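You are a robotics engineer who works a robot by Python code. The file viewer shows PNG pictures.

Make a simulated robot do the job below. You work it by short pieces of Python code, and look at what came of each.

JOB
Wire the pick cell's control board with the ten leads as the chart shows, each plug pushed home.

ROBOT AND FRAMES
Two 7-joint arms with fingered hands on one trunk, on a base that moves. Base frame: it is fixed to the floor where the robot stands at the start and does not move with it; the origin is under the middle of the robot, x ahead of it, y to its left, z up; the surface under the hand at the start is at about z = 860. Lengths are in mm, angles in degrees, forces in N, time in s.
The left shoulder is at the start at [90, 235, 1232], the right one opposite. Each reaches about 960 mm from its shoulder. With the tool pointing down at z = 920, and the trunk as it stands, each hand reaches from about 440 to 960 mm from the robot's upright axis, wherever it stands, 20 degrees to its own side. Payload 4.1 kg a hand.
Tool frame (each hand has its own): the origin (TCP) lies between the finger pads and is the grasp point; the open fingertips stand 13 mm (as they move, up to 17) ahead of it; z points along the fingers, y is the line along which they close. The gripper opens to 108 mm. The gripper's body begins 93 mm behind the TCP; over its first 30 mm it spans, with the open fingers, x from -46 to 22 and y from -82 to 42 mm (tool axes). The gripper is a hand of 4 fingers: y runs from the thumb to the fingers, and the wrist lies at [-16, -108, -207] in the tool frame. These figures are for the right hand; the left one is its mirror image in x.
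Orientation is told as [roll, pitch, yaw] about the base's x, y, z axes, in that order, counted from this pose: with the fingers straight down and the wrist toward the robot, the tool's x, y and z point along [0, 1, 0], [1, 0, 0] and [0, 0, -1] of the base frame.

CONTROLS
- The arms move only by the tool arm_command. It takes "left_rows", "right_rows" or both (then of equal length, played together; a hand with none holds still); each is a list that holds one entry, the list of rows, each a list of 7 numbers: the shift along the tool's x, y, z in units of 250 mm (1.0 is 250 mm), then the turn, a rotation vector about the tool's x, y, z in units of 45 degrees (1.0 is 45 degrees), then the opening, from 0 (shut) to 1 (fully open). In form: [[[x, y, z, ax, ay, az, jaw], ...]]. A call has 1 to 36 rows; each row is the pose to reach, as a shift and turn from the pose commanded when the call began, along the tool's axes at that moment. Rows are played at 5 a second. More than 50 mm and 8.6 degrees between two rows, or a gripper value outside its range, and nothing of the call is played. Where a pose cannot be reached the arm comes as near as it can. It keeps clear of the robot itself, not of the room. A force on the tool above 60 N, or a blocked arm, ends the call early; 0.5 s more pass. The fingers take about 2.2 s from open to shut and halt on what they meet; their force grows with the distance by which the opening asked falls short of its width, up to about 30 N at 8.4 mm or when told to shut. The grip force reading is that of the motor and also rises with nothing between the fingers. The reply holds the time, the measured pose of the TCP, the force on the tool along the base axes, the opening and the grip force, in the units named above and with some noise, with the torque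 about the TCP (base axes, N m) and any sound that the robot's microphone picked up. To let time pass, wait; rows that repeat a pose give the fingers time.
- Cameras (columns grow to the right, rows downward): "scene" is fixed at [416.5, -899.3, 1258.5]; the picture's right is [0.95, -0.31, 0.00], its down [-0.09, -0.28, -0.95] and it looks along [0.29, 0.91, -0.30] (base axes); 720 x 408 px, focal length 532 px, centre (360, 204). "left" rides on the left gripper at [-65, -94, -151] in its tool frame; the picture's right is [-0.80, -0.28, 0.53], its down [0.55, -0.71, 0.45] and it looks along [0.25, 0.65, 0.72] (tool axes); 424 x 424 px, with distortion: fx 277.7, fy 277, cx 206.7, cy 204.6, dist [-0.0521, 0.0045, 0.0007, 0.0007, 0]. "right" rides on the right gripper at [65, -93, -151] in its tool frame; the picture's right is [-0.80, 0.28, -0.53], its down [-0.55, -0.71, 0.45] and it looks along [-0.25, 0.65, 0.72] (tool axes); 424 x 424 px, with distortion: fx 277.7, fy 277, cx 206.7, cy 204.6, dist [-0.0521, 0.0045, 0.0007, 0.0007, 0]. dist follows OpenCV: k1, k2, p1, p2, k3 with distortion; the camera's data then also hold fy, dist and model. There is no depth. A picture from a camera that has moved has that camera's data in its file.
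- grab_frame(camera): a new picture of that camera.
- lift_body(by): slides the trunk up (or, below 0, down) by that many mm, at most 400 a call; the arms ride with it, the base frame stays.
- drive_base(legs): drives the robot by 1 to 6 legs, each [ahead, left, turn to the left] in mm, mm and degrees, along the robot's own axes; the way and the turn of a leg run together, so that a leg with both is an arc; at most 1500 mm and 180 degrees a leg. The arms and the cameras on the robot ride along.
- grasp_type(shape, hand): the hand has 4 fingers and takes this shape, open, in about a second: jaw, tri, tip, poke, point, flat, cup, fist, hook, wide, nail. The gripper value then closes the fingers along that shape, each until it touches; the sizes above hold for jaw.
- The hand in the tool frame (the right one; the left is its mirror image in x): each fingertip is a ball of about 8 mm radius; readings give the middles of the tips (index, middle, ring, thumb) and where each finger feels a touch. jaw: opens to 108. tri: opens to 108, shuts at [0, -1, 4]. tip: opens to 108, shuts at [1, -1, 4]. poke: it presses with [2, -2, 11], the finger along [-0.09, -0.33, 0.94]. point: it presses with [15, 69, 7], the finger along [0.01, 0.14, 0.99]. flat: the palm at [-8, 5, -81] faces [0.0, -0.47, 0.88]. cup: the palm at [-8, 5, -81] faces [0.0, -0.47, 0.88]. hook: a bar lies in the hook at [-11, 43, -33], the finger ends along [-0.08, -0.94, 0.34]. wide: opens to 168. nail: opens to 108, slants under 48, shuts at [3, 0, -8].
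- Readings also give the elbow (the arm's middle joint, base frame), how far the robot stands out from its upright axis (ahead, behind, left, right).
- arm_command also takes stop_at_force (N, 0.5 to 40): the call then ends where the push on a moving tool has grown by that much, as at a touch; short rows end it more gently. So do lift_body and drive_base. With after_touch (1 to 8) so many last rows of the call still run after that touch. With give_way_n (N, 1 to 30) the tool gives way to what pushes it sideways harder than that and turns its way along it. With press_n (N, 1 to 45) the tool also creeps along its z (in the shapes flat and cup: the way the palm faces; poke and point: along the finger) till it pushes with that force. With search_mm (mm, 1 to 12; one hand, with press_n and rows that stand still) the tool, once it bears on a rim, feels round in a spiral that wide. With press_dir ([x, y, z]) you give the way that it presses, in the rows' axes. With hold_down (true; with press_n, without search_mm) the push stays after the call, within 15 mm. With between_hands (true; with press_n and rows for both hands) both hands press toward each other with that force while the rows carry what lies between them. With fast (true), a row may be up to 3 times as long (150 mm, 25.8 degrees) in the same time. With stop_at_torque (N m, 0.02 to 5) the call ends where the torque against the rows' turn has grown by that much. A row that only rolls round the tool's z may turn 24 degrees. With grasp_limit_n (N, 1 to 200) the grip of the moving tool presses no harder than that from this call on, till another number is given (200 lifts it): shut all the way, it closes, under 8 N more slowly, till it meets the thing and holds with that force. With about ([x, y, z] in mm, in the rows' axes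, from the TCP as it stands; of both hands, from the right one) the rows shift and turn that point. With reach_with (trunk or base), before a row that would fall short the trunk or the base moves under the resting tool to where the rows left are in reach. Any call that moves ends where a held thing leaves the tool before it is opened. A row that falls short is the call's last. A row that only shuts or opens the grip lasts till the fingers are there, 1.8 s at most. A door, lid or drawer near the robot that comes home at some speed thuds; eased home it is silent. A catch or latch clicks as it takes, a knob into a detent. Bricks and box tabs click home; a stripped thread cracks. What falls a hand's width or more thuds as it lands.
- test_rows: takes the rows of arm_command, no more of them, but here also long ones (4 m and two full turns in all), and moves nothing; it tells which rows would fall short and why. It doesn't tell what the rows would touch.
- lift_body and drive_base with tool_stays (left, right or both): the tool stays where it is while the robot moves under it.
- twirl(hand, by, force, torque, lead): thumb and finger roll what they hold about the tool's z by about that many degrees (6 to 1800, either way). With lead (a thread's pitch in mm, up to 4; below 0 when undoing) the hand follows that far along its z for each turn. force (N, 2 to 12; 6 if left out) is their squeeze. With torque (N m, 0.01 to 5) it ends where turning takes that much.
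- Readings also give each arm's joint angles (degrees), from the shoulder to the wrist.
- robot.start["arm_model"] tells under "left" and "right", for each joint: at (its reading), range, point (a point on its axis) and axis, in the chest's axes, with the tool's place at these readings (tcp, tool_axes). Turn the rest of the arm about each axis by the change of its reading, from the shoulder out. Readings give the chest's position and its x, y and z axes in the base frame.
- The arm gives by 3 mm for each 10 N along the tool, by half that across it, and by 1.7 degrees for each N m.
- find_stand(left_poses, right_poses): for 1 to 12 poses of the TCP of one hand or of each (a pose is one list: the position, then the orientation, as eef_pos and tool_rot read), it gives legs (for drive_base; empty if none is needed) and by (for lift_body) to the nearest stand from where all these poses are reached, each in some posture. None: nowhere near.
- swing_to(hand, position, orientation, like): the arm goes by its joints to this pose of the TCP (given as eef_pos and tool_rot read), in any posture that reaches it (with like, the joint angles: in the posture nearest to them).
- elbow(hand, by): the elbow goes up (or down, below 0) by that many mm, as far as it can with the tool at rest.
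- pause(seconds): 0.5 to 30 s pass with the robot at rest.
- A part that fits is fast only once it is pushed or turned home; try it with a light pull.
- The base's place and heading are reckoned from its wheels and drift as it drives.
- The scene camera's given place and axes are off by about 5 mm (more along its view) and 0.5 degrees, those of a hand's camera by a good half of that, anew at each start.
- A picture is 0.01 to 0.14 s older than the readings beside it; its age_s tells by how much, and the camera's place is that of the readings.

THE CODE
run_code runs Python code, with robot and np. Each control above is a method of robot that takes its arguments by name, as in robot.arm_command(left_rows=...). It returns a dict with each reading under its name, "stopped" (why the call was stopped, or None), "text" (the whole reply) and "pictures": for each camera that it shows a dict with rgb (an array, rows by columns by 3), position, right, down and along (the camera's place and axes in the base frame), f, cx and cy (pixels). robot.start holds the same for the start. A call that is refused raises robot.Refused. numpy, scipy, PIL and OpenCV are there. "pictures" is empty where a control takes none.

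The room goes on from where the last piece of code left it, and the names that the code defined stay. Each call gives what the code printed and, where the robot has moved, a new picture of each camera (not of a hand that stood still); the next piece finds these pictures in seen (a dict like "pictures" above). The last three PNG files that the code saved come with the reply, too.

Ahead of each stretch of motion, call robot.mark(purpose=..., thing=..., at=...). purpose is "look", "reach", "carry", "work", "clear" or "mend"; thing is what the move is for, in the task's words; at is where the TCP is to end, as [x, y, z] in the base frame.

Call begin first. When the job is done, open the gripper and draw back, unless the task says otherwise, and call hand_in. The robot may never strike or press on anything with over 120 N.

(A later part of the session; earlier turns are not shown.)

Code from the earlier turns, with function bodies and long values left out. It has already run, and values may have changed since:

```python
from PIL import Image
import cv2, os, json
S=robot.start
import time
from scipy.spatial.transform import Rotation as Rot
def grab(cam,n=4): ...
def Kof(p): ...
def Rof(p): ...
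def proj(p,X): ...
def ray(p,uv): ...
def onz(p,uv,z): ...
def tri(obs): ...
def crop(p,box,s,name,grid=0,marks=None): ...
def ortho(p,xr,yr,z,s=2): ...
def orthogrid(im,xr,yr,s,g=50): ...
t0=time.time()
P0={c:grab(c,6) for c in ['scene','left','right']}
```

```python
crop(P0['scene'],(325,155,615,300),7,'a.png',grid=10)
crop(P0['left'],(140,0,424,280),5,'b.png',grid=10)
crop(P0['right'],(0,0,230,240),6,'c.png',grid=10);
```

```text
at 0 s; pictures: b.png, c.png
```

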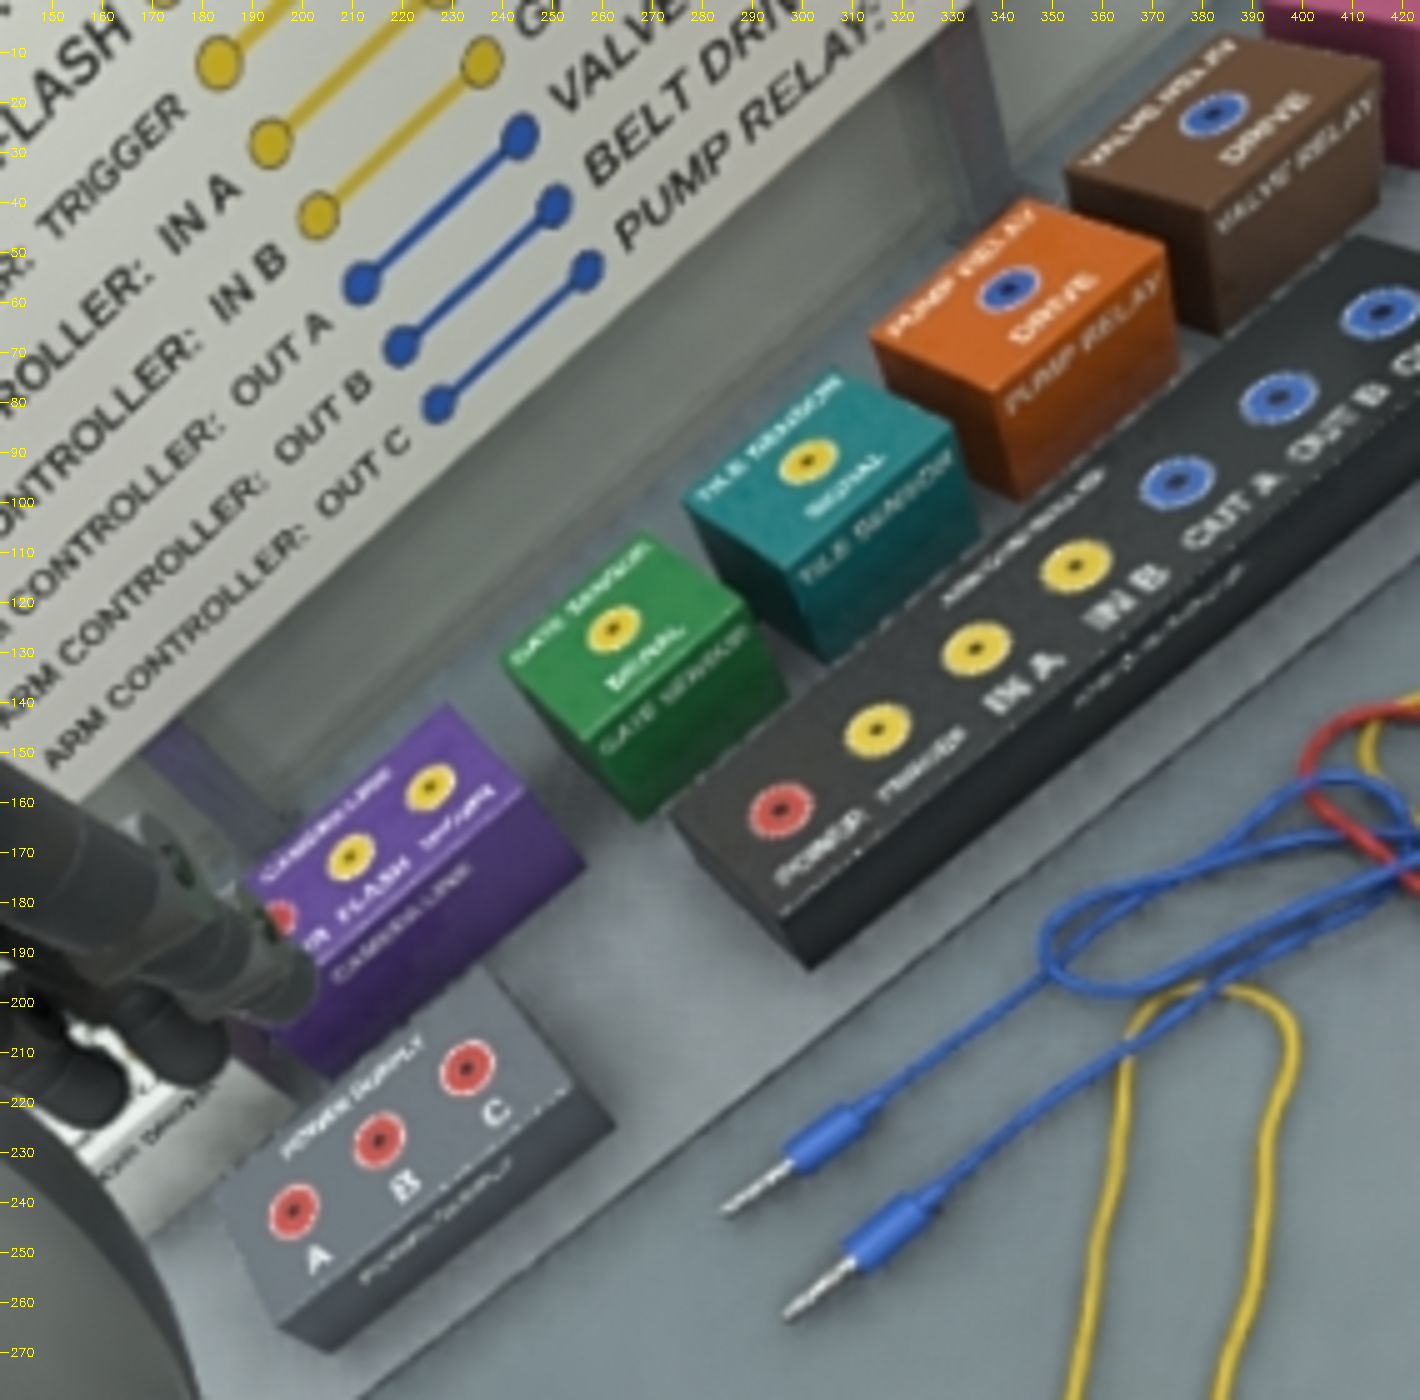

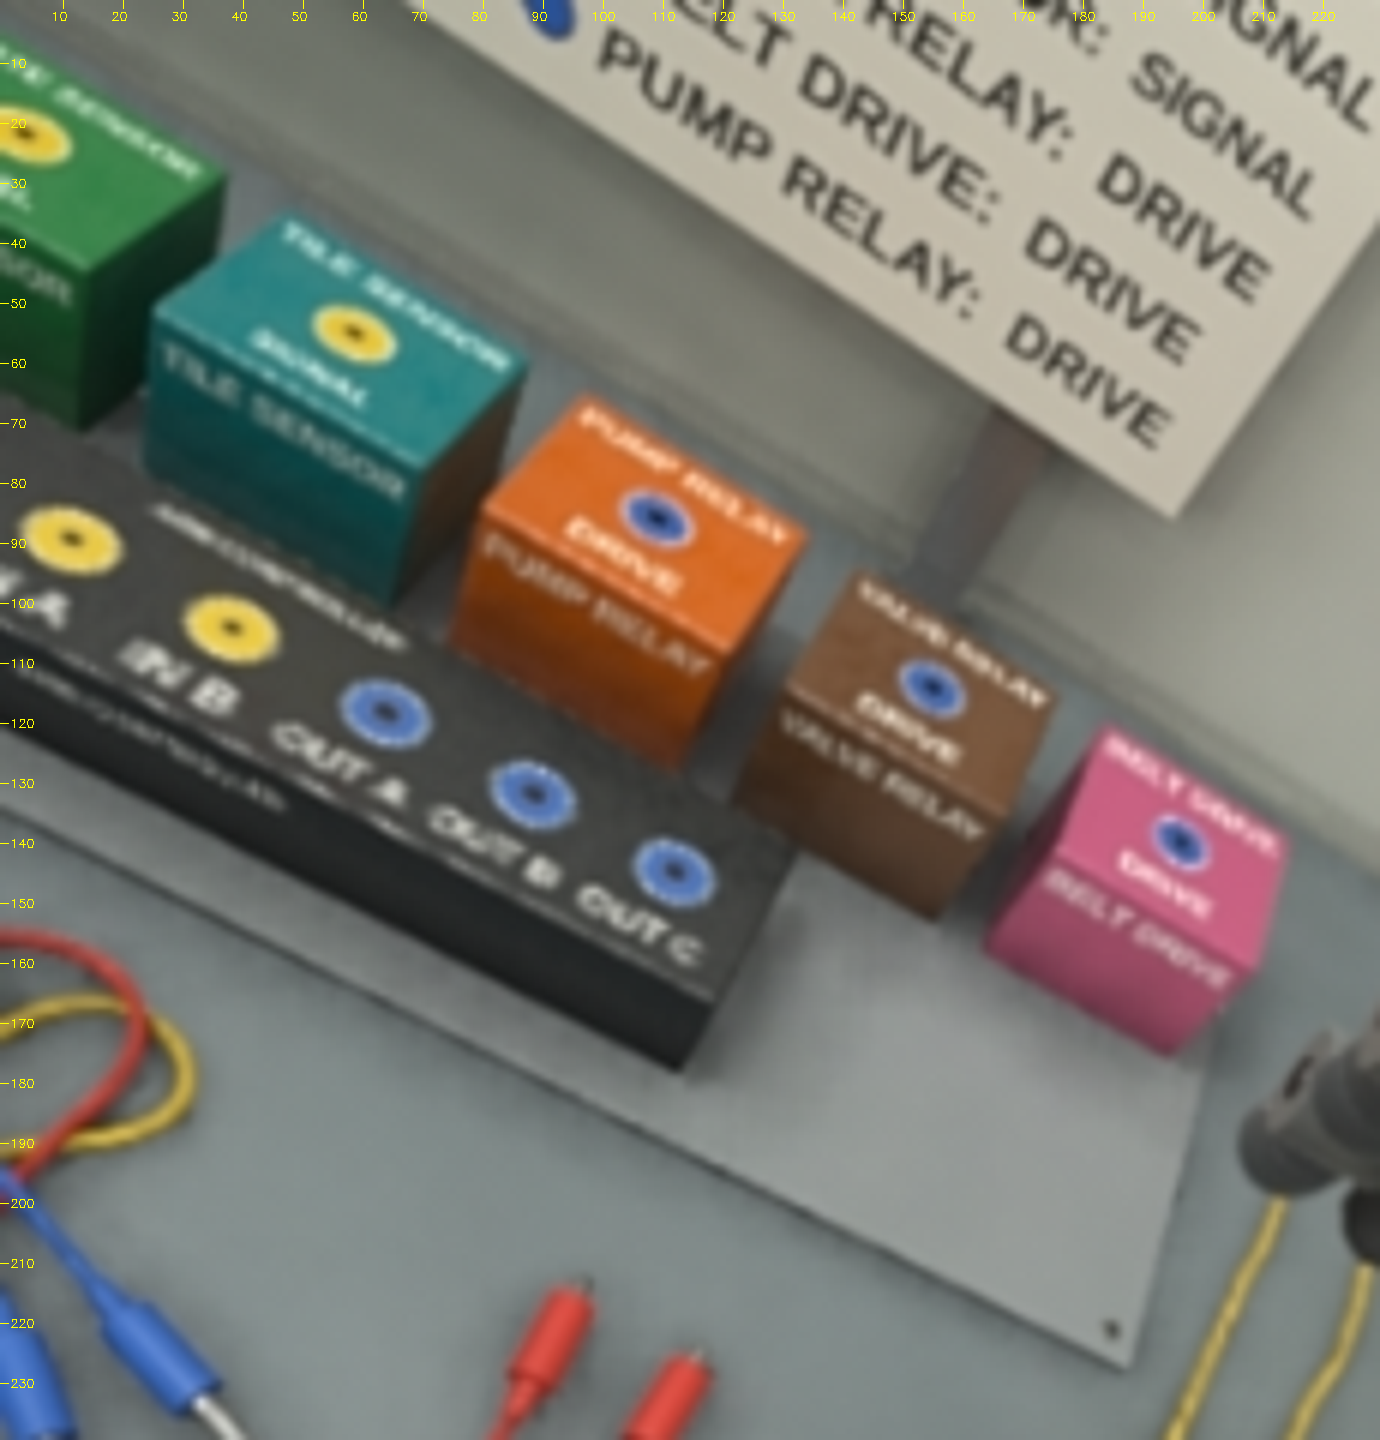

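View /workdir/runs/start0/a.png

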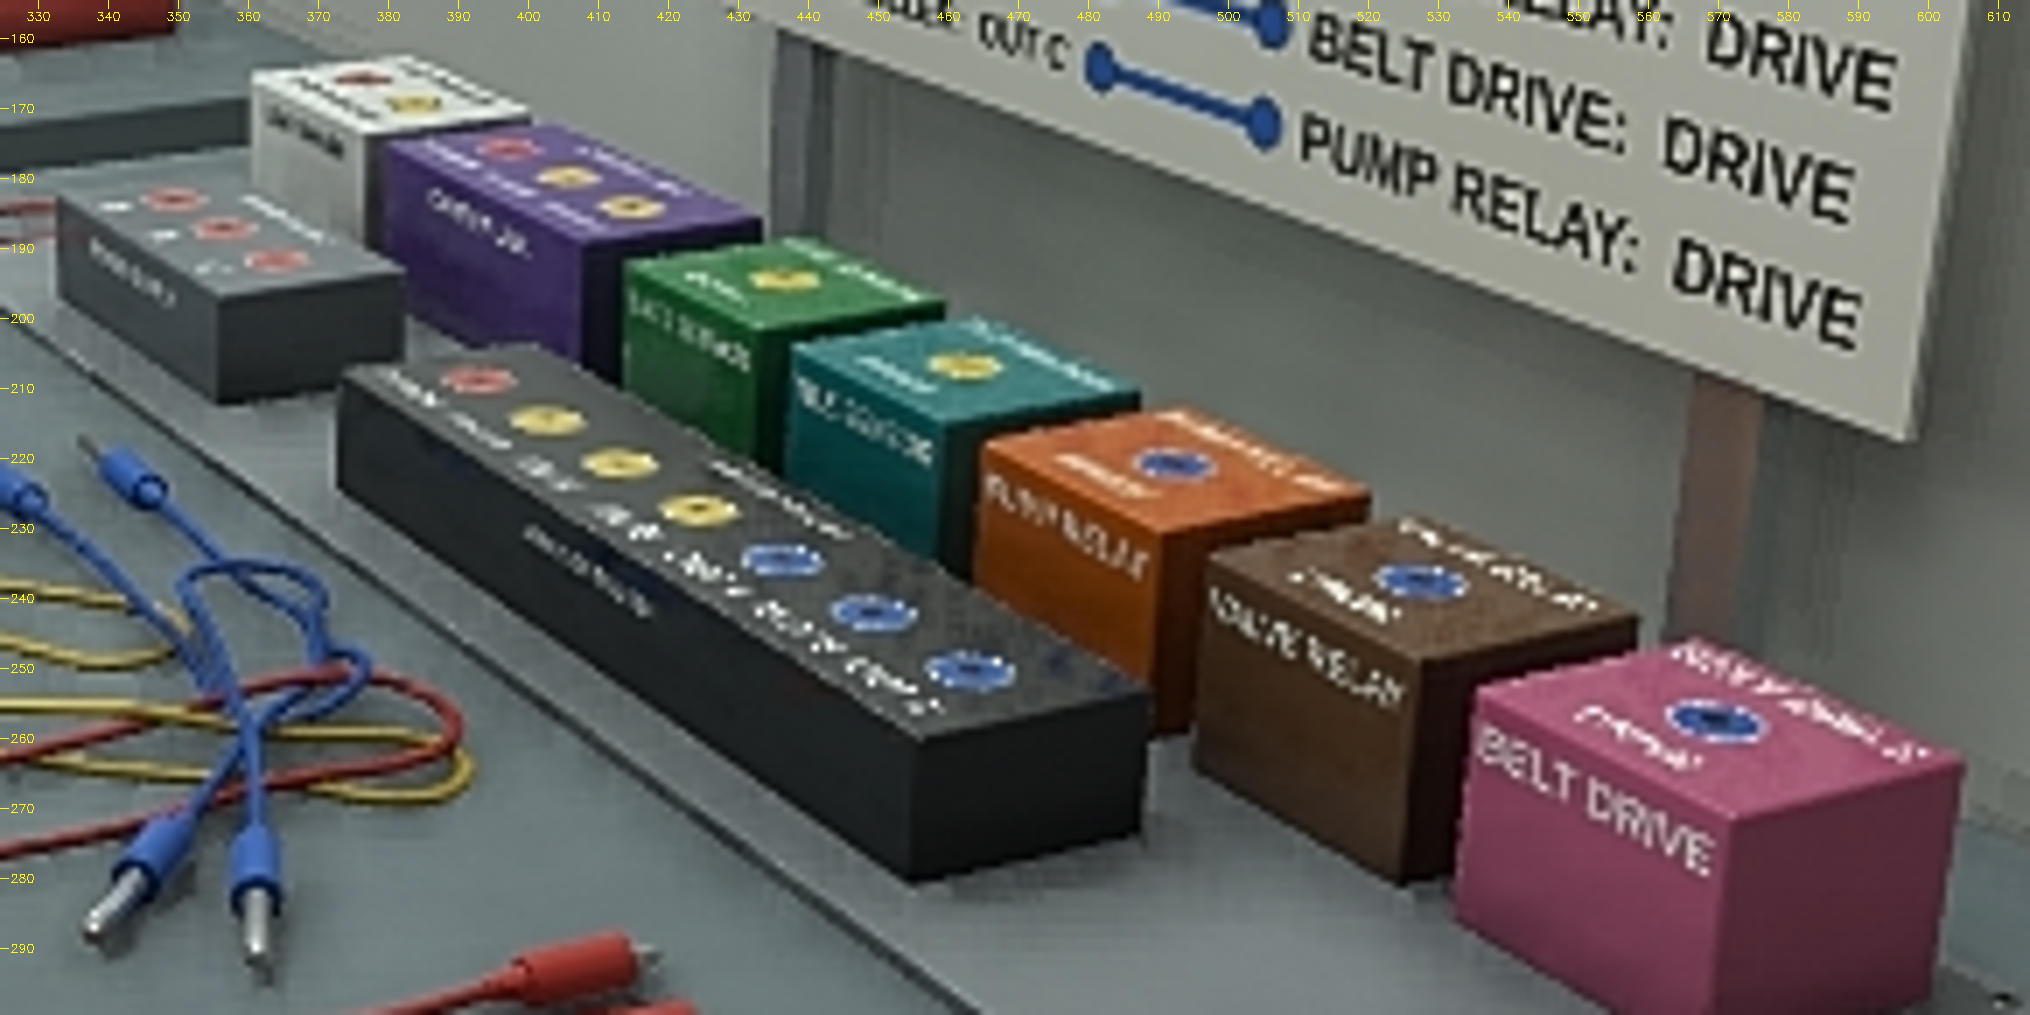

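```python
def cs(x,y): return (325+x/7-0.5,155+y/7-0.5)
def cl(x,y): return (140+x/5-0.5,y/5-0.5)
def cr(x,y): return (x/6-0.5,y/6-0.5)
O0={
'PA':dict(scene=cs(174,199),left=cl(293.5,1211)),
'PB':dict(scene=cs(224,228),left=cl(379,1140.5)),
'PC':dict(scene=cs(276,260),left=cl(467,1068)),
'AP':dict(scene=cs(479,380),left=cl(781,810)),
'AT':dict(scene=cs(548,420),left=cl(877.5,729.5)),
'AIA':dict(scene=cs(621,464),left=cl(976,648.5),right=cr(72,540)),
'AIB':dict(scene=cs(699,510),left=cl(1075.5,565.5),right=cr(232,628.5)),
'AOA':dict(scene=cs(783,560),left=cl(1177,482),right=cr(386,713)),
'AOB':dict(scene=cs(874,613),left=cl(1279,398),right=cr(533,794)),
'AOC':dict(scene=cs(971,671),left=cl(1382,313),right=cr(674.5,872.5)),
'LP':dict(scene=cs(362,78)),
'LF':dict(scene=cs(414,104)),
'CP':dict(scene=cs(509,149)),
'CF':dict(scene=cs(568,177),left=cl(351,857)),
'CT':dict(scene=cs(632,207),left=cl(430.5,787.5)),
'GS':dict(scene=cs(786,280),left=cl(613.5,628.5),right=cr(26,134)),
'TS':dict(scene=cs(966,366),left=cl(807.5,461),right=cr(354,333.5)),
'PR':dict(scene=cs(1175,465),left=cl(1008.5,288.5),right=cr(657,518)),
'VR':dict(scene=cs(1421,582),left=cl(1214,114.5),right=cr(932.5,687)),
'BD':dict(scene=cs(1715,721),right=cr(1180,842)),
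}
for k,o in O0.items():
    if len(o)>1:
        X,e=tri([(P0[c],uv) for c,uv in o.items()]); print(k,X,np.array(e).ravel(), tri([(P0[c],o[c]) for c in ['left','right']])[0] if len(o)==3 else '')
```

```text
PA [785.6 331.2 908.5] [-1.2  0.8 -0.8 -1.7] 
PB [791.1 289.2 908.5] [-1.1  0.8 -0.8 -1.6] 
PC [796.6 247.2 908.2] [-1.   0.7 -0.7 -1.4] 
AP [814.9 104.9 908. ] [-0.8  0.6 -0.6 -1.1] 
AT [820.5  62.9 908.1] [-0.7  0.6 -0.5 -1. ] 
AIA [824.9  21.6 907.7] [-1.2  0.6 -0.5 -0.3  1.3 -0.4] [822.6  21.7 908.5]
AIB [830.2 -20.2 907.9] [-1.2  0.4 -0.5 -0.1  1.4 -0.3] [827.6 -19.9 909.2]
AOA [835.6 -61.9 907.9] [-1.2  0.3 -0.6  0.1  1.4 -0.1] [832.5 -61.4 910. ]
AOB [ 841.  -103.5  908. ] [-1.3  0.2 -0.8  0.2  1.5  0.1] [ 837.3 -102.6  910.8]
AOC [ 846.3 -145.3  908. ] [-1.2  0.1 -0.9  0.4  1.4  0.2] [ 842.3 -143.9  911.3]
CF [903.6 248.5 928. ] [-0.7  0.7 -0.6 -1.1] 
CT [909.4 206.4 927.9] [-0.7  0.7 -0.6 -1. ] 
GS [920.1 113.5 927.4] [-1.2  0.7 -0.2 -0.1  1.5 -0.7] [917.2 113.3 928. ]
TS [932.2  19.  927.4] [-1.1  0.5 -0.3  0.4  1.6 -0.5] [928.4  19.1 929.2]
PR [944.2 -75.6 927.7] [-1.1  0.2 -0.4  0.7  1.6 -0.2] [939.5 -74.8 930.7]
VR [ 956.3 -169.9  927.7] [-1.  -0.2 -0.7  1.1  1.6  0.2] [ 950.2 -167.9  932.1]
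BD [ 971.7 -261.4  924.6] [-0.5  0.5  0.4 -0.4]
at 0 s; pictures: none, as the robot has not moved
```

```python
robot.mark(purpose='reach',thing='first lead plug (set fingertip pinch)',at=[613,-276,1131])
r=robot.grasp_type(shape='tip',hand='right')
print(r['text'])
ps=grab('scene',3); pr=grab('right',3)
crop(ps,(260,0,460,180),6,'a.png',grid=10)
crop(pr,(100,100,424,424),4,'b.png',grid=20);
```

```text
t: 0.9
left_eef_pos: [584.8, 216.6, 1152.4]
left_tool_rot: [-0.1, 0.1, 0.0]
left_ft_force: [-0.7, 0.3, 0.3]
left_torque: [-0.01, 0.0, 0.0]
left_opening: 107.6
left_finger_force: 0.0
left_shape: jaw
left_fingertips: [[-9.6, 60.8, 4.1], [9.7, 60.6, 4.0], [28.2, 61.8, 0.0], [6.9, -60.6, 2.3]]
left_joint angles: [70.1, 69.3, -47.0, 133.3, 66.7, -92.9, 75.6]
left_elbow: [337.2, 531.1, 1253.5]
right_eef_pos: [613.3, -276.3, 1130.7]
right_tool_rot: [0.0, 0.1, 0.0]
right_ft_force: [-0.2, 0.4, 0.4]
right_torque: [0.0, 0.0, 0.0]
right_opening: 100.0
right_finger_force: 0.0
right_shape: tip
right_fingertips: [[0.8, 61.8, 4.0], [-10.2, -4.0, -45.5], [-26.7, -7.9, -57.1], [-7.2, -60.9, 2.3]]
right_joint angles: [60.3, 69.0, -30.0, 106.6, -112.8, 89.8, -137.1]
right_elbow: [318.9, -544.2, 1221.4]
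trunk travel left (down, up): [-725.0, 215.0]
robot x, y, heading: [1.9, -0.1, -0.0]
stands out: [683.0, 289.0, 602.0, 626.0]
chest position: [4.4, -1.3, 1217.1]
chest axes: [[1.0, 0.0, -0.004], [0.0, 1.0, 0.0002], [0.004, -0.0002, 1.0]]
at 3 s; pictures: scene, right, a.png, b.png
```

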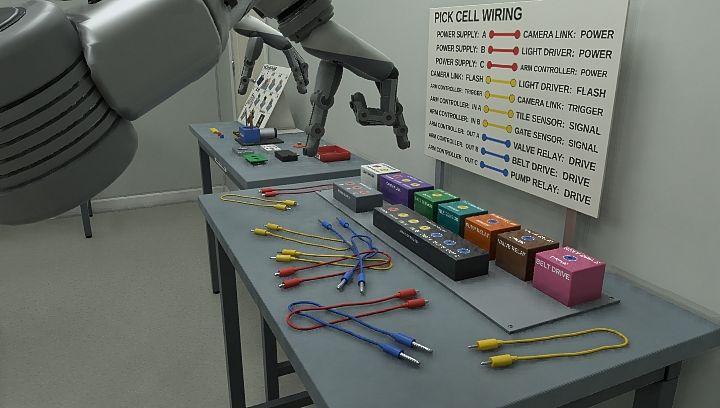

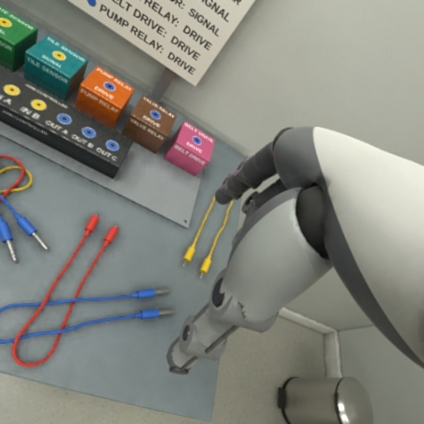

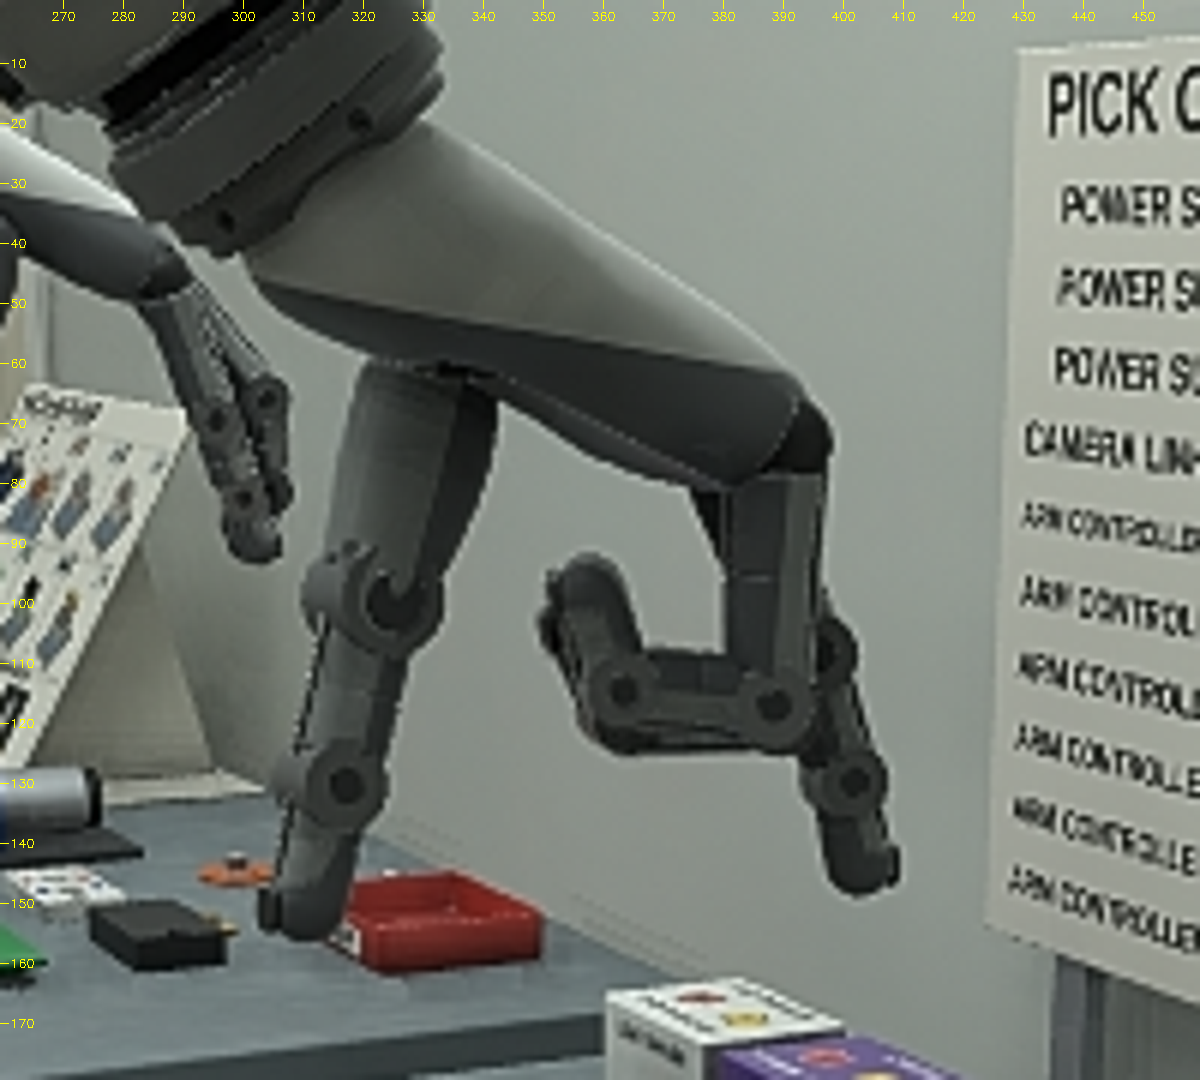

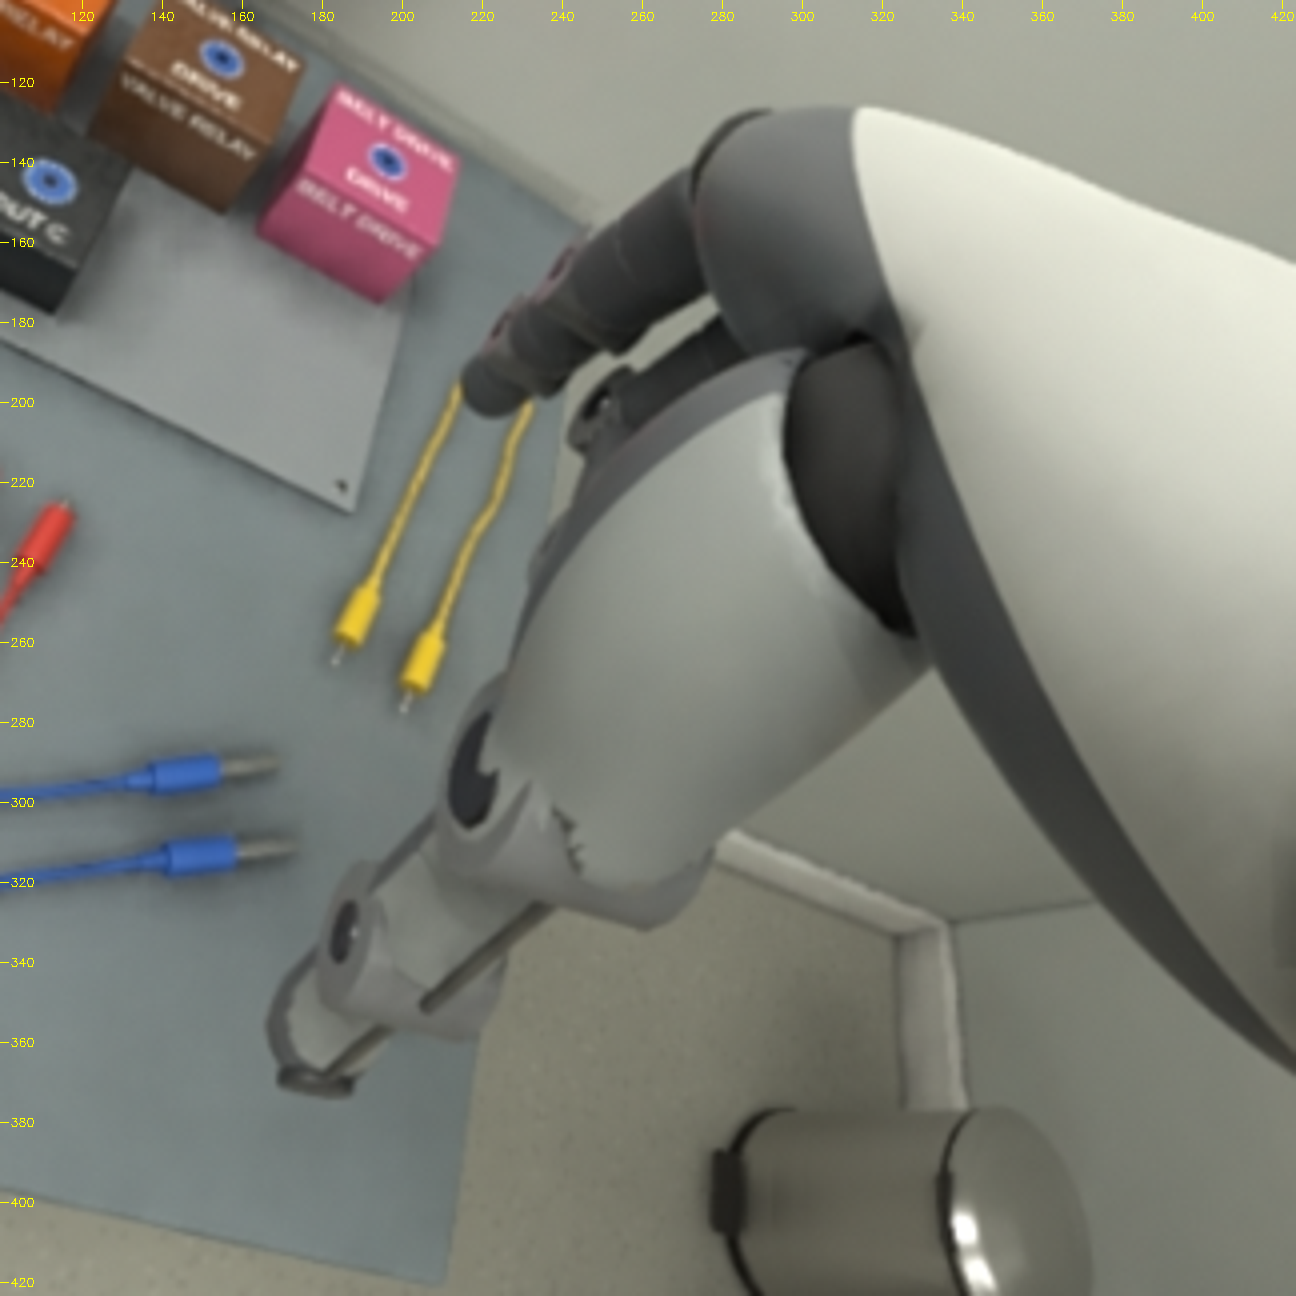

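```python
AM=S['arm_model']
R0=np.array([[0,1,0],[1,0,0],[0,0,-1.]]).T  # columns tool x,y,z
def rpy2R(rpy): return Rot.from_euler('xyz',rpy,degrees=True).as_matrix()@R0
def R2rpy(R): return Rot.from_matrix(R@R0.T).as_euler('xyz',degrees=True)
def rod(a,t):
    K=np.array([[0,-a[2],a[1]],[a[2],0,-a[0]],[-a[1],a[0],0]]); return np.eye(3)+np.sin(t)*K+(1-np.cos(t))*K@K
MOD={}
for h in AM:
    m=AM[h]; ax=np.array(m['axis']); ax/=np.linalg.norm(ax,axis=1)[:,None]
    U,_,Vt=np.linalg.svd(np.array(m['tool_axes']).T)
    MOD[h]=dict(at=np.array(m['at']),rg=np.array(m['range']),pt=np.array(m['point']),ax=ax,tcp=np.array(m['tcp']),R=U@Vt)
def fk(h,q,chest=None):
    m=MOD[h]; R=np.eye(3); t=np.zeros(3); pts=[];axs=[]
    for i in range(7):
        pts.append(R@m['pt'][i]+t); axs.append(R@m['ax'][i])
        Ri=rod(m['ax'][i],np.radians(q[i]-m['at'][i])); t=t+R@(m['pt'][i]-Ri@m['pt'][i]); R=R@Ri
    p=R@m['tcp']+t; Rt=R@m['R']; pts=np.array(pts); axs=np.array(axs)
    if chest is not None:
        cp,cR=chest; p=cR@p+cp; Rt=cR@Rt; pts=pts@cR.T+cp; axs=axs@cR.T
    return p,Rt,pts,axs
def chest_of(r): return (np.array(r['chest position']),np.array(r['chest axes']).T)
for h in ['left','right']:
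    p,R,pts,_=fk(h,r[h+'_joint angles'],chest_of(r)); print(p,R2rpy(R),r[h+'_eef_pos'],pts[3],r[h+'_elbow'],pts[5])
print('chart corner',tri([(P0['scene'],(597,217)),(P0['right'],(195,86))]))
print('chart corner L',tri([(P0['scene'],(424.5,153.5)),(P0['left'],(146.5,166.5))]))
print('board corner',tri([(P0['scene'],(510,332)),(P0['right'],cr(1128,1365))]))
print('screw',tri([(P0['scene'],(510,326)),(P0['right'],cr(1112,1329))]))
def ony(p,uv,y):
    v=ray(p,uv); t=(y-p['position'][1])/v[:,1]; return p['position']+v*t[:,None]
tcp=np.array(r['right_eef_pos'])
def c6(x,y): return (260+x/6-.5,y/6-.5)
for n,uv,xt in [('ring pip',c6(773,705),-36),('ring dip',c6(622,690),-35),('ring tip',c6(590,590),-27),('mid low',c6(630,755),-10),('idx tip',c6(860,862),1),('idx low',c6(860,893),1),('th tip',c6(310,905),-7),('th low',c6(310,940),-7),('th nail',c6(258,910),-7),('idx dip',c6(852,782),-5),('th dip',c6(345,785),-17)]:
    X=ony(ps,uv,tcp[1]+xt)[0]; print(n,R0.T@(X-tcp))
print(proj(pr,tcp+np.array(r['right_fingertips'])@R0.T))
```

```text
[ 579.9  216.  1154.2] [ 0.  -0.1  0. ] [584.8, 216.6, 1152.4] [ 335.5  528.6 1253.1] [337.2, 531.1, 1253.5] [ 471.3  232.1 1360.9]
[ 607.8 -276.6 1132.7] [ 0.1 -0.1  0.1] [613.3, -276.3, 1130.7] [ 318.3 -544.6 1218.7] [318.9, -544.2, 1221.4] [ 499.1 -293.3 1339.5]
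chart corner (array([1074.1, -197.5,  959.8]), [array([-0.8,  1. ]), array([ 0.7, -0.7])])
chart corner L (array([1008.9,  373.1,  959.7]), [array([-0.7,  0.9]), array([-0.8, -1.1])])
board corner (array([ 820.9, -336.8,  862.7]), [array([-0.2,  0.1]), array([ 0.1, -0.1])])
screw (array([ 827.4, -326.4,  865.2]), [array([-0.2,  0.1]), array([ 0.1, -0.1])])
ring pip [-36.   29.1 -38. ]
ring dip [-35.   -1.8 -42.1]
ring tip [-27.   -5.7 -60.4]
mid low [-10.    8.2 -25.3]
idx tip [ 1.  63.8  2. ]
idx low [ 1.  63.9  8.7]
th tip [ -7.  -58.1   2. ]
th low [ -7.  -58.3   9.1]
th nail [ -7.  -68.7   2.3]
idx dip [ -5.   59.  -16.3]
th dip [-17.  -52.8 -23.4]
[[223.7 197.6]
 [261.6 249.2]
 [298.2 263.6]
 [181.8 358.4]]
at 3 s; pictures: none, as the robot has not moved
```

```python
DOWN=np.array([0,0,-1.])
def az(t): return np.array([np.cos(np.radians(t)),np.sin(np.radians(t)),0.])
def frame(h,z,i):
    x=i if h=='right' else -i
    return np.c_[x,np.cross(z,x),z]
def graspR(h,th,opt,al):
    d=az(th); c,s=np.cos(np.radians(al)),np.sin(np.radians(al))
    z=c*d+s*DOWN; w=s*d-c*DOWN
    return frame(h,z,w if opt=='A' else -w)
def insR(h,lam,opt,al):
    l=az(lam); c,s=np.cos(np.radians(al)),np.sin(np.radians(al))
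    z=c*DOWN-s*l; w=s*DOWN+c*l
    return frame(h,z,w if opt=='A' else -w)
def dtool(h,opt,al):
    sg=(1 if opt=='A' else -1)*(1 if h=='right' else -1)
    return np.array([sg*np.sin(np.radians(al)),0,np.cos(np.radians(al))])
def zoomortho(p,c,half,z,s,name=None,g=10):
    xr=(c[0]-half,c[0]+half); yr=(c[1]-half,c[1]+half)
    im=ortho(p,xr,yr,z,s).copy()
    for x in range(int(np.ceil(xr[0]/g)*g),int(xr[1])+1,g):
        Y=int(round((xr[1]-x)*s)); cv2.putText(im,str(x),(2,Y+4),0,0.4,(255,255,255),1)
        for y in range(int(np.ceil(yr[0]/g)*g),int(yr[1])+1,g):
            cv2.circle(im,(int(round((yr[1]-y)*s)),Y),1,(255,255,255),-1)
    for y in range(int(np.ceil(yr[0]/g)*g),int(yr[1])+1,g):
        cv2.putText(im,str(y),(int((yr[1]-y)*s)-13,12),0,0.38,(255,255,255),1)
    if name: Image.fromarray(im).save(name)
    return im
ims=[zoomortho(P0['right'],(660,-110),50,867,6),zoomortho(P0['right'],(720,-207),50,867,6),zoomortho(P0['right'],(660,-325),50,867,6)]
ims2=[zoomortho(P0['left'],(697,160),50,867,6),zoomortho(P0['left'],(550,165),50,867,6),zoomortho(P0['left'],(595,445),50,867,6)]
Image.fromarray(np.vstack([np.hstack(ims),np.hstack(ims2)])).save('a.png')
crop(P0['scene'],(245,205,445,375),8,'b.png',grid=10);
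```

```text
at 3 s; pictures: a.png, b.png
```

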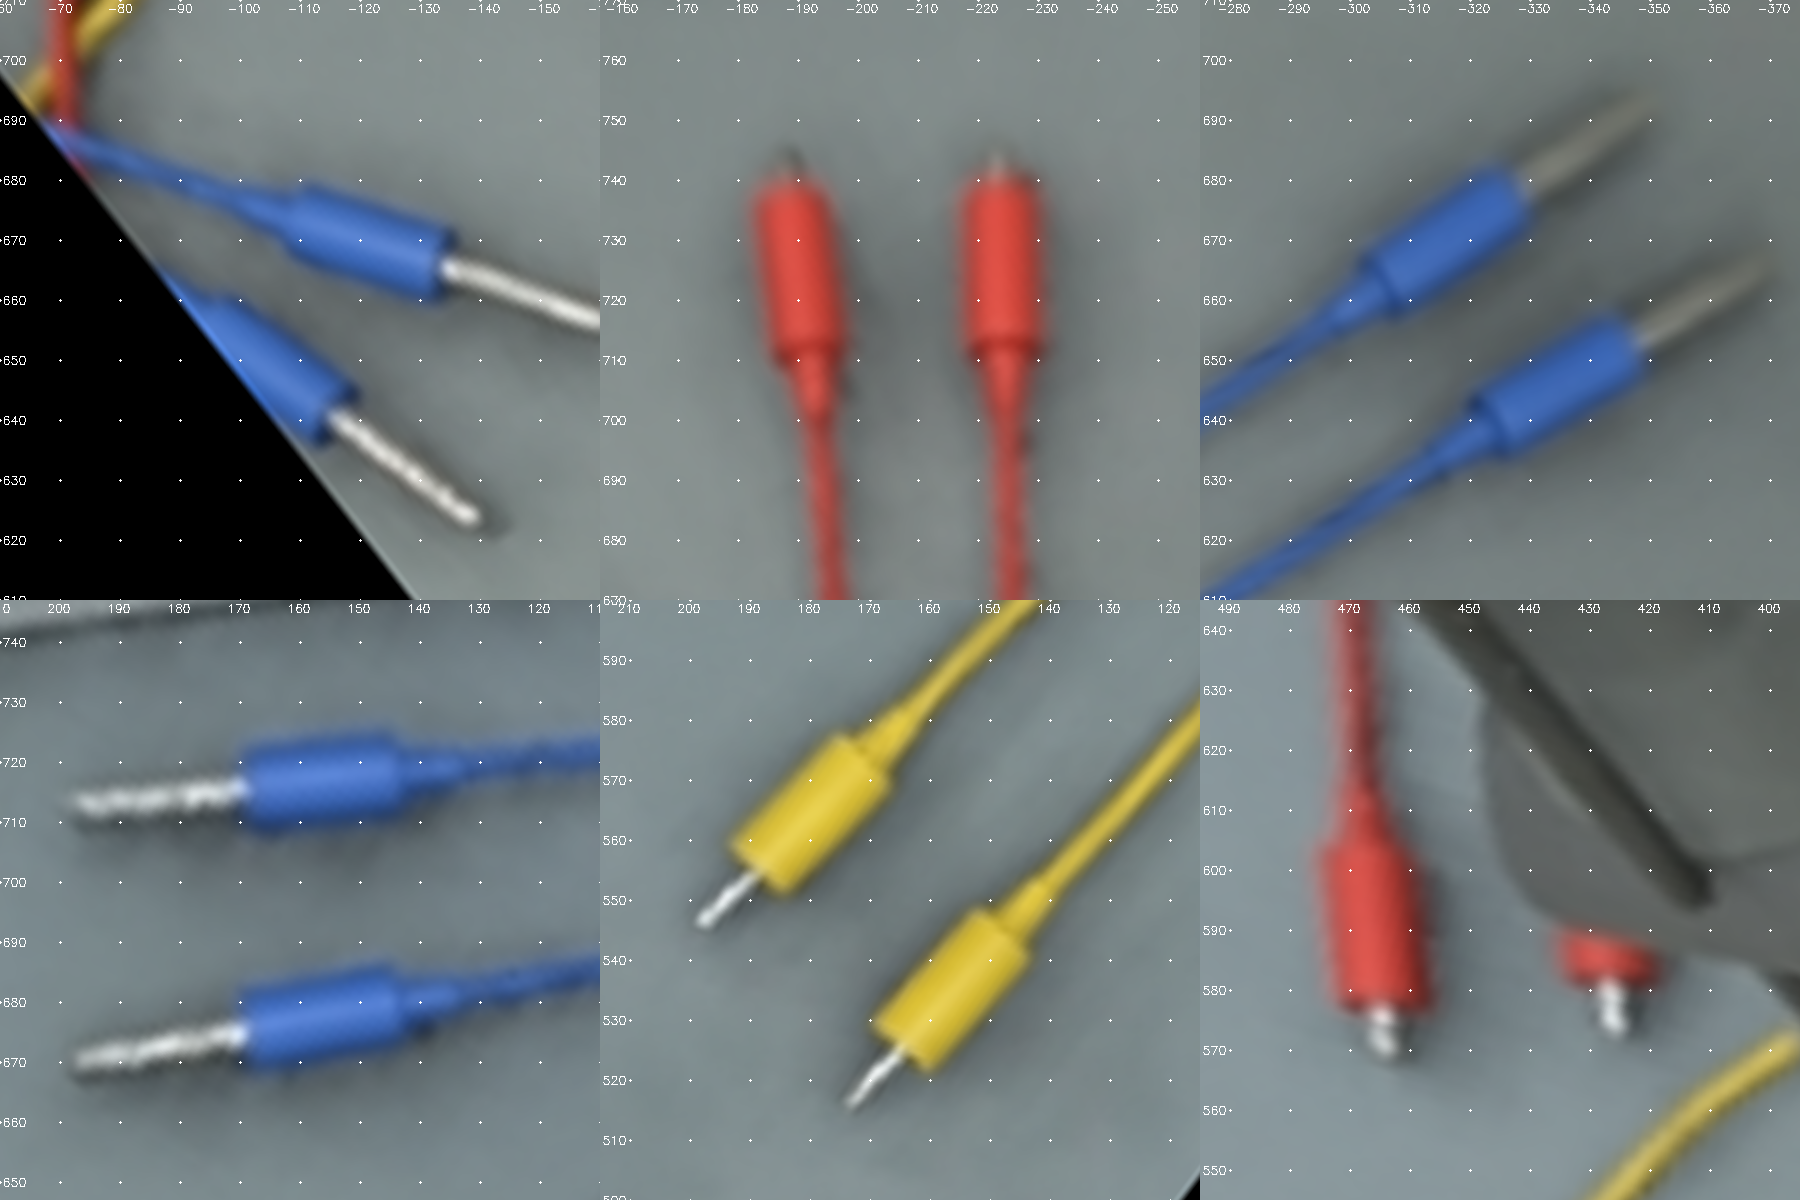

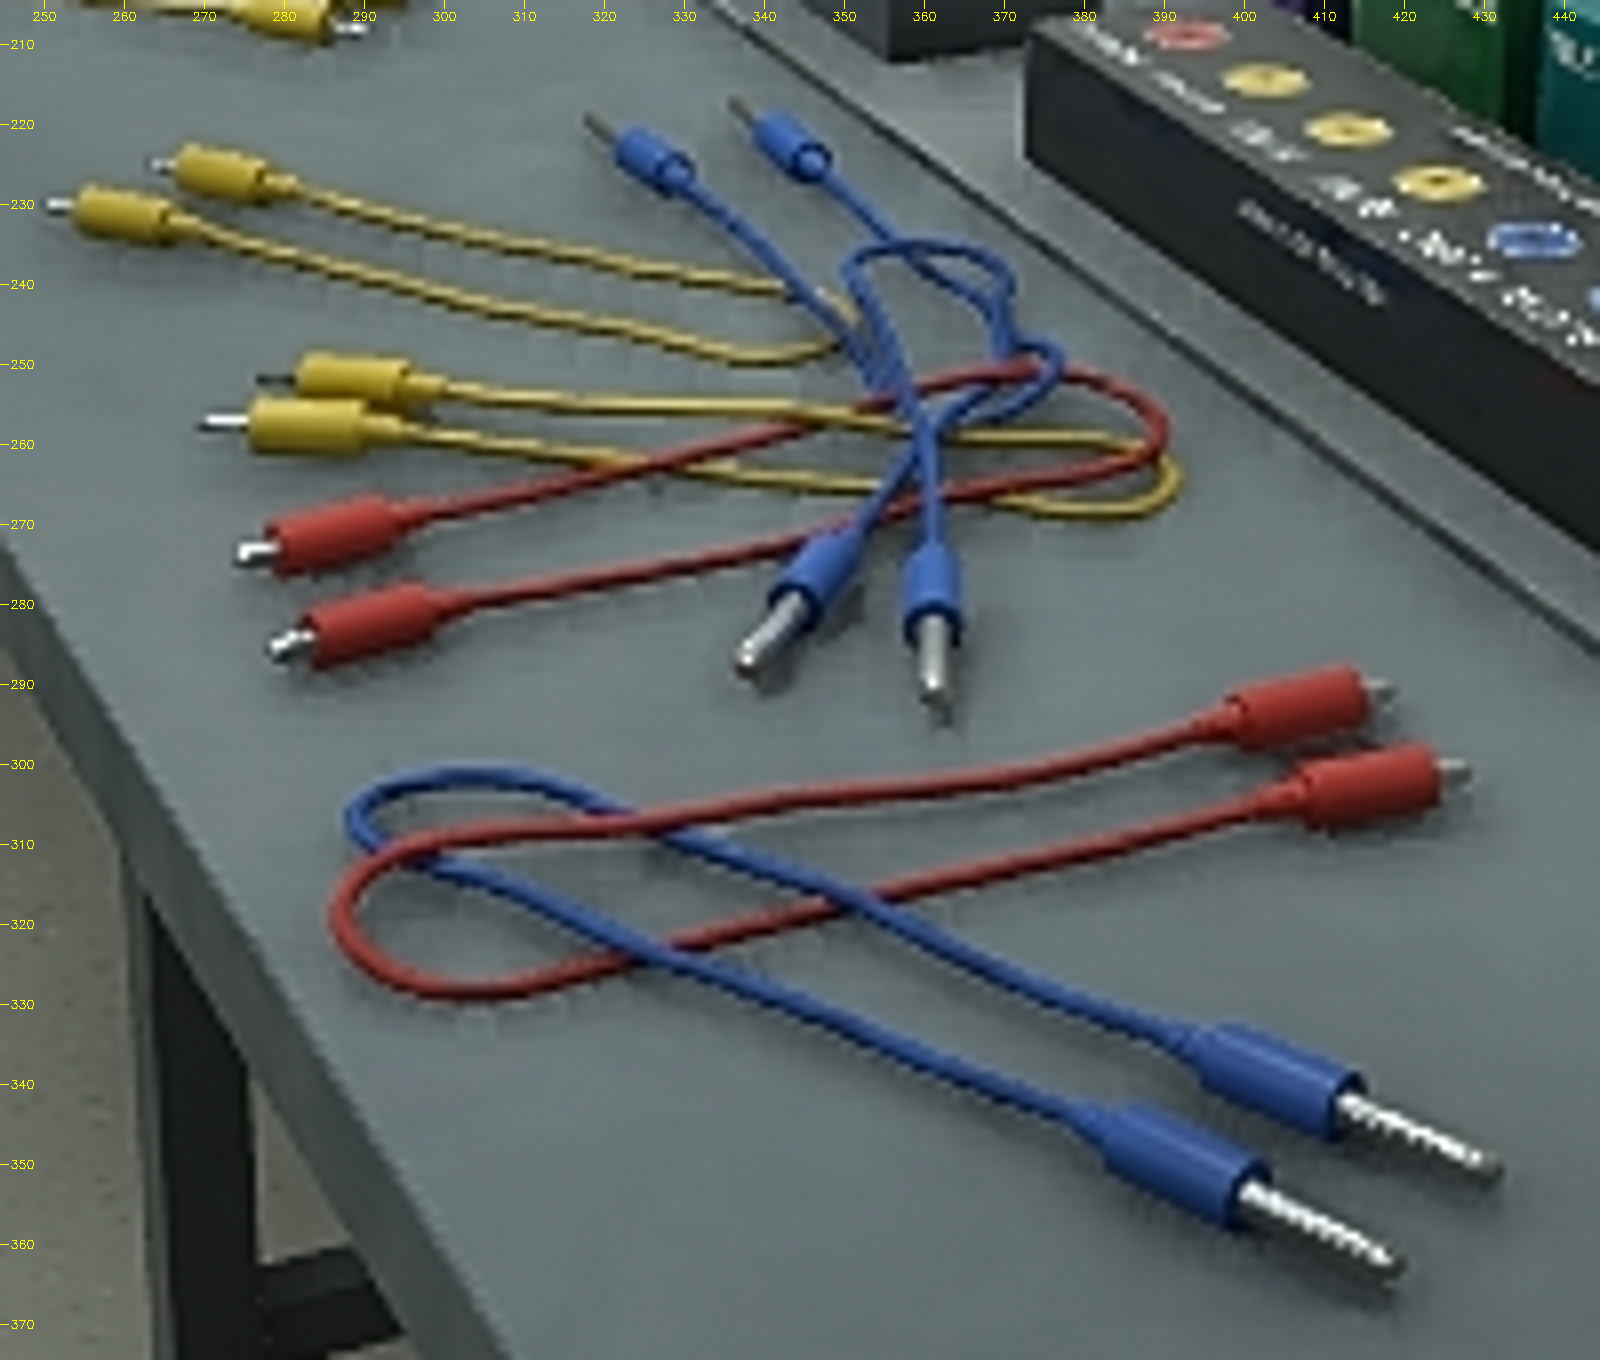

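```python
SOCK={'PA':(785.6,331.2,908),'PB':(791.1,289.2,908),'PC':(796.6,247.2,908),'AP':(814.9,104.9,908),'AT':(820.3,63,908),'AIA':(824.9,21.6,908),'AIB':(830.2,-20.2,908),'AOA':(835.6,-61.9,908),'AOB':(841,-103.5,908),'AOC':(846.3,-145.3,908),
'LP':(884,396,928),'LF':(889.5,354,928),'CP':(898,290.3,928),'CF':(903.6,248.5,928),'CT':(909,206.4,928),'GS':(920.1,113.5,928),'TS':(932.2,19,928),'PR':(944.2,-75.6,928),'VR':(956.3,-169.9,928),'BD':(968.4,-264.4,928)}
SOCK={k:np.array(v,float) for k,v in SOCK.items()}
for k in ['LP','LF','CP']: print(k,onz(P0['scene'],O0[k]['scene'],928), onz(P0['scene'],O0['CF']['scene'],928))
def ik(h,p,R,q0,chest,it=60,center=0.15):
    m=MOD[h]; q=np.array(q0,float); lo,hi=m['rg'][:,0]+2,m['rg'][:,1]-2; mid=(lo+hi)/2; half=(hi-lo)/2
    for k in range(it):
        pp,RR,pts,axs=fk(h,q,chest)
        e=np.r_[(p-pp)/300,Rot.from_matrix(R@RR.T).as_rotvec()]
        J=np.vstack([np.cross(axs,pp-pts).T/300,axs.T])
        Jp=J.T@np.linalg.inv(J@J.T+1e-3*np.eye(6))
        u=(q-mid)/half; g=-center*(u**5+0.1*u) if k<it-8 else 0*u
        dq=Jp@e+(np.eye(7)-Jp@J)@g
        s=np.abs(dq).max(); dq*=min(1,0.3/max(s,1e-9))
        q=np.clip(q+np.degrees(dq),lo,hi)
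    pp,RR,pts,axs=fk(h,q,chest)
    return q,np.linalg.norm(p-pp),np.degrees(np.linalg.norm(Rot.from_matrix(R@RR.T).as_rotvec())),pts
def follow(h,way,q0,chest,n=6):
    q=np.array(q0); p0,Ra,_,_=fk(h,q,chest); worst=0
    for p1,Rb in way:
        rv=Rot.from_matrix(Rb@Ra.T).as_rotvec()
        for t in np.linspace(0,1,n+1)[1:]:
            q,ep,er,pts=ik(h,p0+(p1-p0)*t,Rot.from_rotvec(rv*t).as_matrix()@Ra,q,chest,it=14 if t<1 else 30)
            worst=max(worst,ep+er*3)
        p0,Ra=p1,Rb
    m=MOD[h]; marg=np.minimum(q-m['rg'][:,0],m['rg'][:,1]-q)
    return q,ep+er*3,worst,marg.min(),pts
PL={'R1':((590,467),184),'Y1':((618,325),-45),'Y2':((550,168),137),'B1':((697,157),97),'Y3':((570,17),155),'R2':((557,-70),190),'B2':((660,-112),-115),'R3':((727,-207),3),'B3':((658,-326),-57),'Y4':((770,-377),178)}
ch=chest_of(r); Q={h:r[h+'_joint angles'] for h in MOD}
for n,(c,th) in PL.items():
    for h in ['right','left']:
        for opt,al in [('A',55),('B',45)]:
            q,e,w,mg,pts=follow(h,[(np.r_[c,872.],graspR(h,th,opt,al))],Q[h],ch)
            if e<3: print(n,h,opt,q.round(),'worst %.0f marg %.0f'%(w,mg),'elbow',pts[3].round())
```

```text
LP [[890.3 416.8 928. ]] [[908.1 254.7 928. ]]
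LF [[894.6 371.1 928. ]] [[908.1 254.7 928. ]]
CP [[903.2 297.3 928. ]] [[908.1 254.7 928. ]]
R1 left B [  78.   45. -110.   60.   95. -108.  105.] worst 0 marg 7 elbow [ 434.  402. 1198.]
Y1 left A [ 12.  52. -32. 119.   9. -67. 110.] worst 0 marg 25 elbow [168. 526. 981.]
Y1 left B [  29.   55.  -20.   86.  114.  -83. -133.] worst 0 marg 32 elbow [ 258.  529. 1044.]
Y2 left A [  72.   33.  -76.   67.  123. -105.  -72.] worst 0 marg 10 elbow [ 451.  335. 1147.]
Y2 left B [  96.   22. -119.   96.   93.  -99.  120.] worst 0 marg 16 elbow [ 474.  225. 1267.]
B1 right A [  75.   22.  -81.   65. -119.   29. -103.] worst 0 marg 45 elbow [ 462. -267. 1142.]
B1 left B [  79.   27. -102.   87.   42.  -99.   78.] worst 0 marg 16 elbow [ 465.  290. 1166.]
Y3 left A [  70.   17.  -61.   53.  116. -100.  -54.] worst 0 marg 15 elbow [ 455.  241. 1110.]
Y3 left B [  92.   -2. -113.   53.  108. -112.  116.] worst 0 marg 3 elbow [ 444.   86. 1194.]
R2 left A [ 59.  23. -54.  79. 103. -72. -15.] worst 0 marg 43 elbow [ 425.  301. 1055.]
B2 right B [  94.   11. -114.   54. -106.   93. -107.] worst 0 marg 22 elbow [ 469. -163. 1229.]
B2 left A [ 54.  25. -62.  90.  53. -43.  57.] worst 0 marg 48 elbow [ 407.  323. 1031.]
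R3 right A [  86.   36. -104.   80. -128.   83.   -7.] worst 0 marg 32 elbow [ 461. -337. 1236.]
R3 right B [  86.   56. -112.   85. -156.   -9. -165.] worst 2 marg 7 elbow [ 405. -453. 1271.]
R3 left B [ 69.  10. -84.  71.  20. -35.   7.] worst 0 marg 33 elbow [ 441.  197. 1081.]
B3 right A [  85.   34. -111.   57.  -94.  100.   18.] worst 0 marg 15 elbow [ 464. -327. 1221.]
B3 right B [  76.   64.  -97.  109. -161.   61. -134.] worst 0 marg 3 elbow [ 367. -502. 1239.]
B3 left A [ 65. -18. -72.  50.   7. -73. 135.] worst 0 marg 5 elbow [ 361.   37. 1044.]
at 3 s; pictures: none, as the robot has not moved
```

```python
for n in ['BD','PR','AOB','GS','CT','LP']:
    for h in ['right','left']:
        for opt,al in [('A',55),('B',45)]:
            s=''
            for lam in [60,90,120,150,180,210,240,270,300]:
                q,e,w,mg,pts=follow(h,[(SOCK[n]+[0,0,18],insR(h,lam,opt,al))],Q[h],ch,n=4)
                s+=(' %d:m%2.0f,j4=%3.0f,j6=%4.0f'%(lam,mg,q[3],q[5]) if e<3 else '')
            print(n,h,opt,s)
```

```text
BD right A  150:m 4,j4= 26,j6=  -9
BD right B  210:m20,j4= 22,j6=  32
BD left A 
BD left B 
PR right A 
PR right B  210:m22,j4= 24,j6=  43 240:m20,j4= 22,j6=  24
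PR left A 
PR left B 
AOB right A  120:m30,j4= 55,j6=  54 150:m 8,j4= 73,j6=  34 180:m 7,j4= 67,j6=  -4 210:m29,j4= 31,j6=  62
AOB right B  180:m37,j4= 46,j6=  78 210:m20,j4= 69,j6=  61 240:m26,j4= 68,j6=  37
AOB left A  150:m35,j4= 37,j6=  36 180:m43,j4= 64,j6= -17 210:m31,j4= 56,j6= -47
AOB left B  90:m37,j4= 56,j6= -34 120:m29,j4= 60,j6= -52 150:m17,j4= 44,j6= -72
GS right A 
GS right B 
GS left A  180:m37,j4= 56,j6=  12 210:m51,j4= 59,j6= -32 240:m35,j4= 38,j6= -54
GS left B  120:m46,j4= 57,j6= -41 150:m35,j4= 51,j6= -61 180:m13,j4= 18,j6= -69
CT right A 
CT right B 
CT left A  180:m36,j4= 58,j6=  19 210:m61,j4= 67,j6= -29 240:m49,j4= 55,j6= -56
CT left B  120:m55,j4= 62,j6= -40 150:m44,j4= 61,j6= -61 180:m29,j4= 39,j6= -78
LP right A 
LP right B 
LP left A  180:m47,j4= 49,j6= -53 210:m68,j4= 70,j6= -15 240:m64,j4= 66,j6= -46 270:m38,j4= 40,j6= -66
LP left B  120:m57,j4= 59,j6= -35 150:m60,j4= 67,j6= -53 180:m41,j4= 56,j6= -74 210:m 5,j4= 19,j6= -78
at 3 s; pictures: none, as the robot has not moved
```

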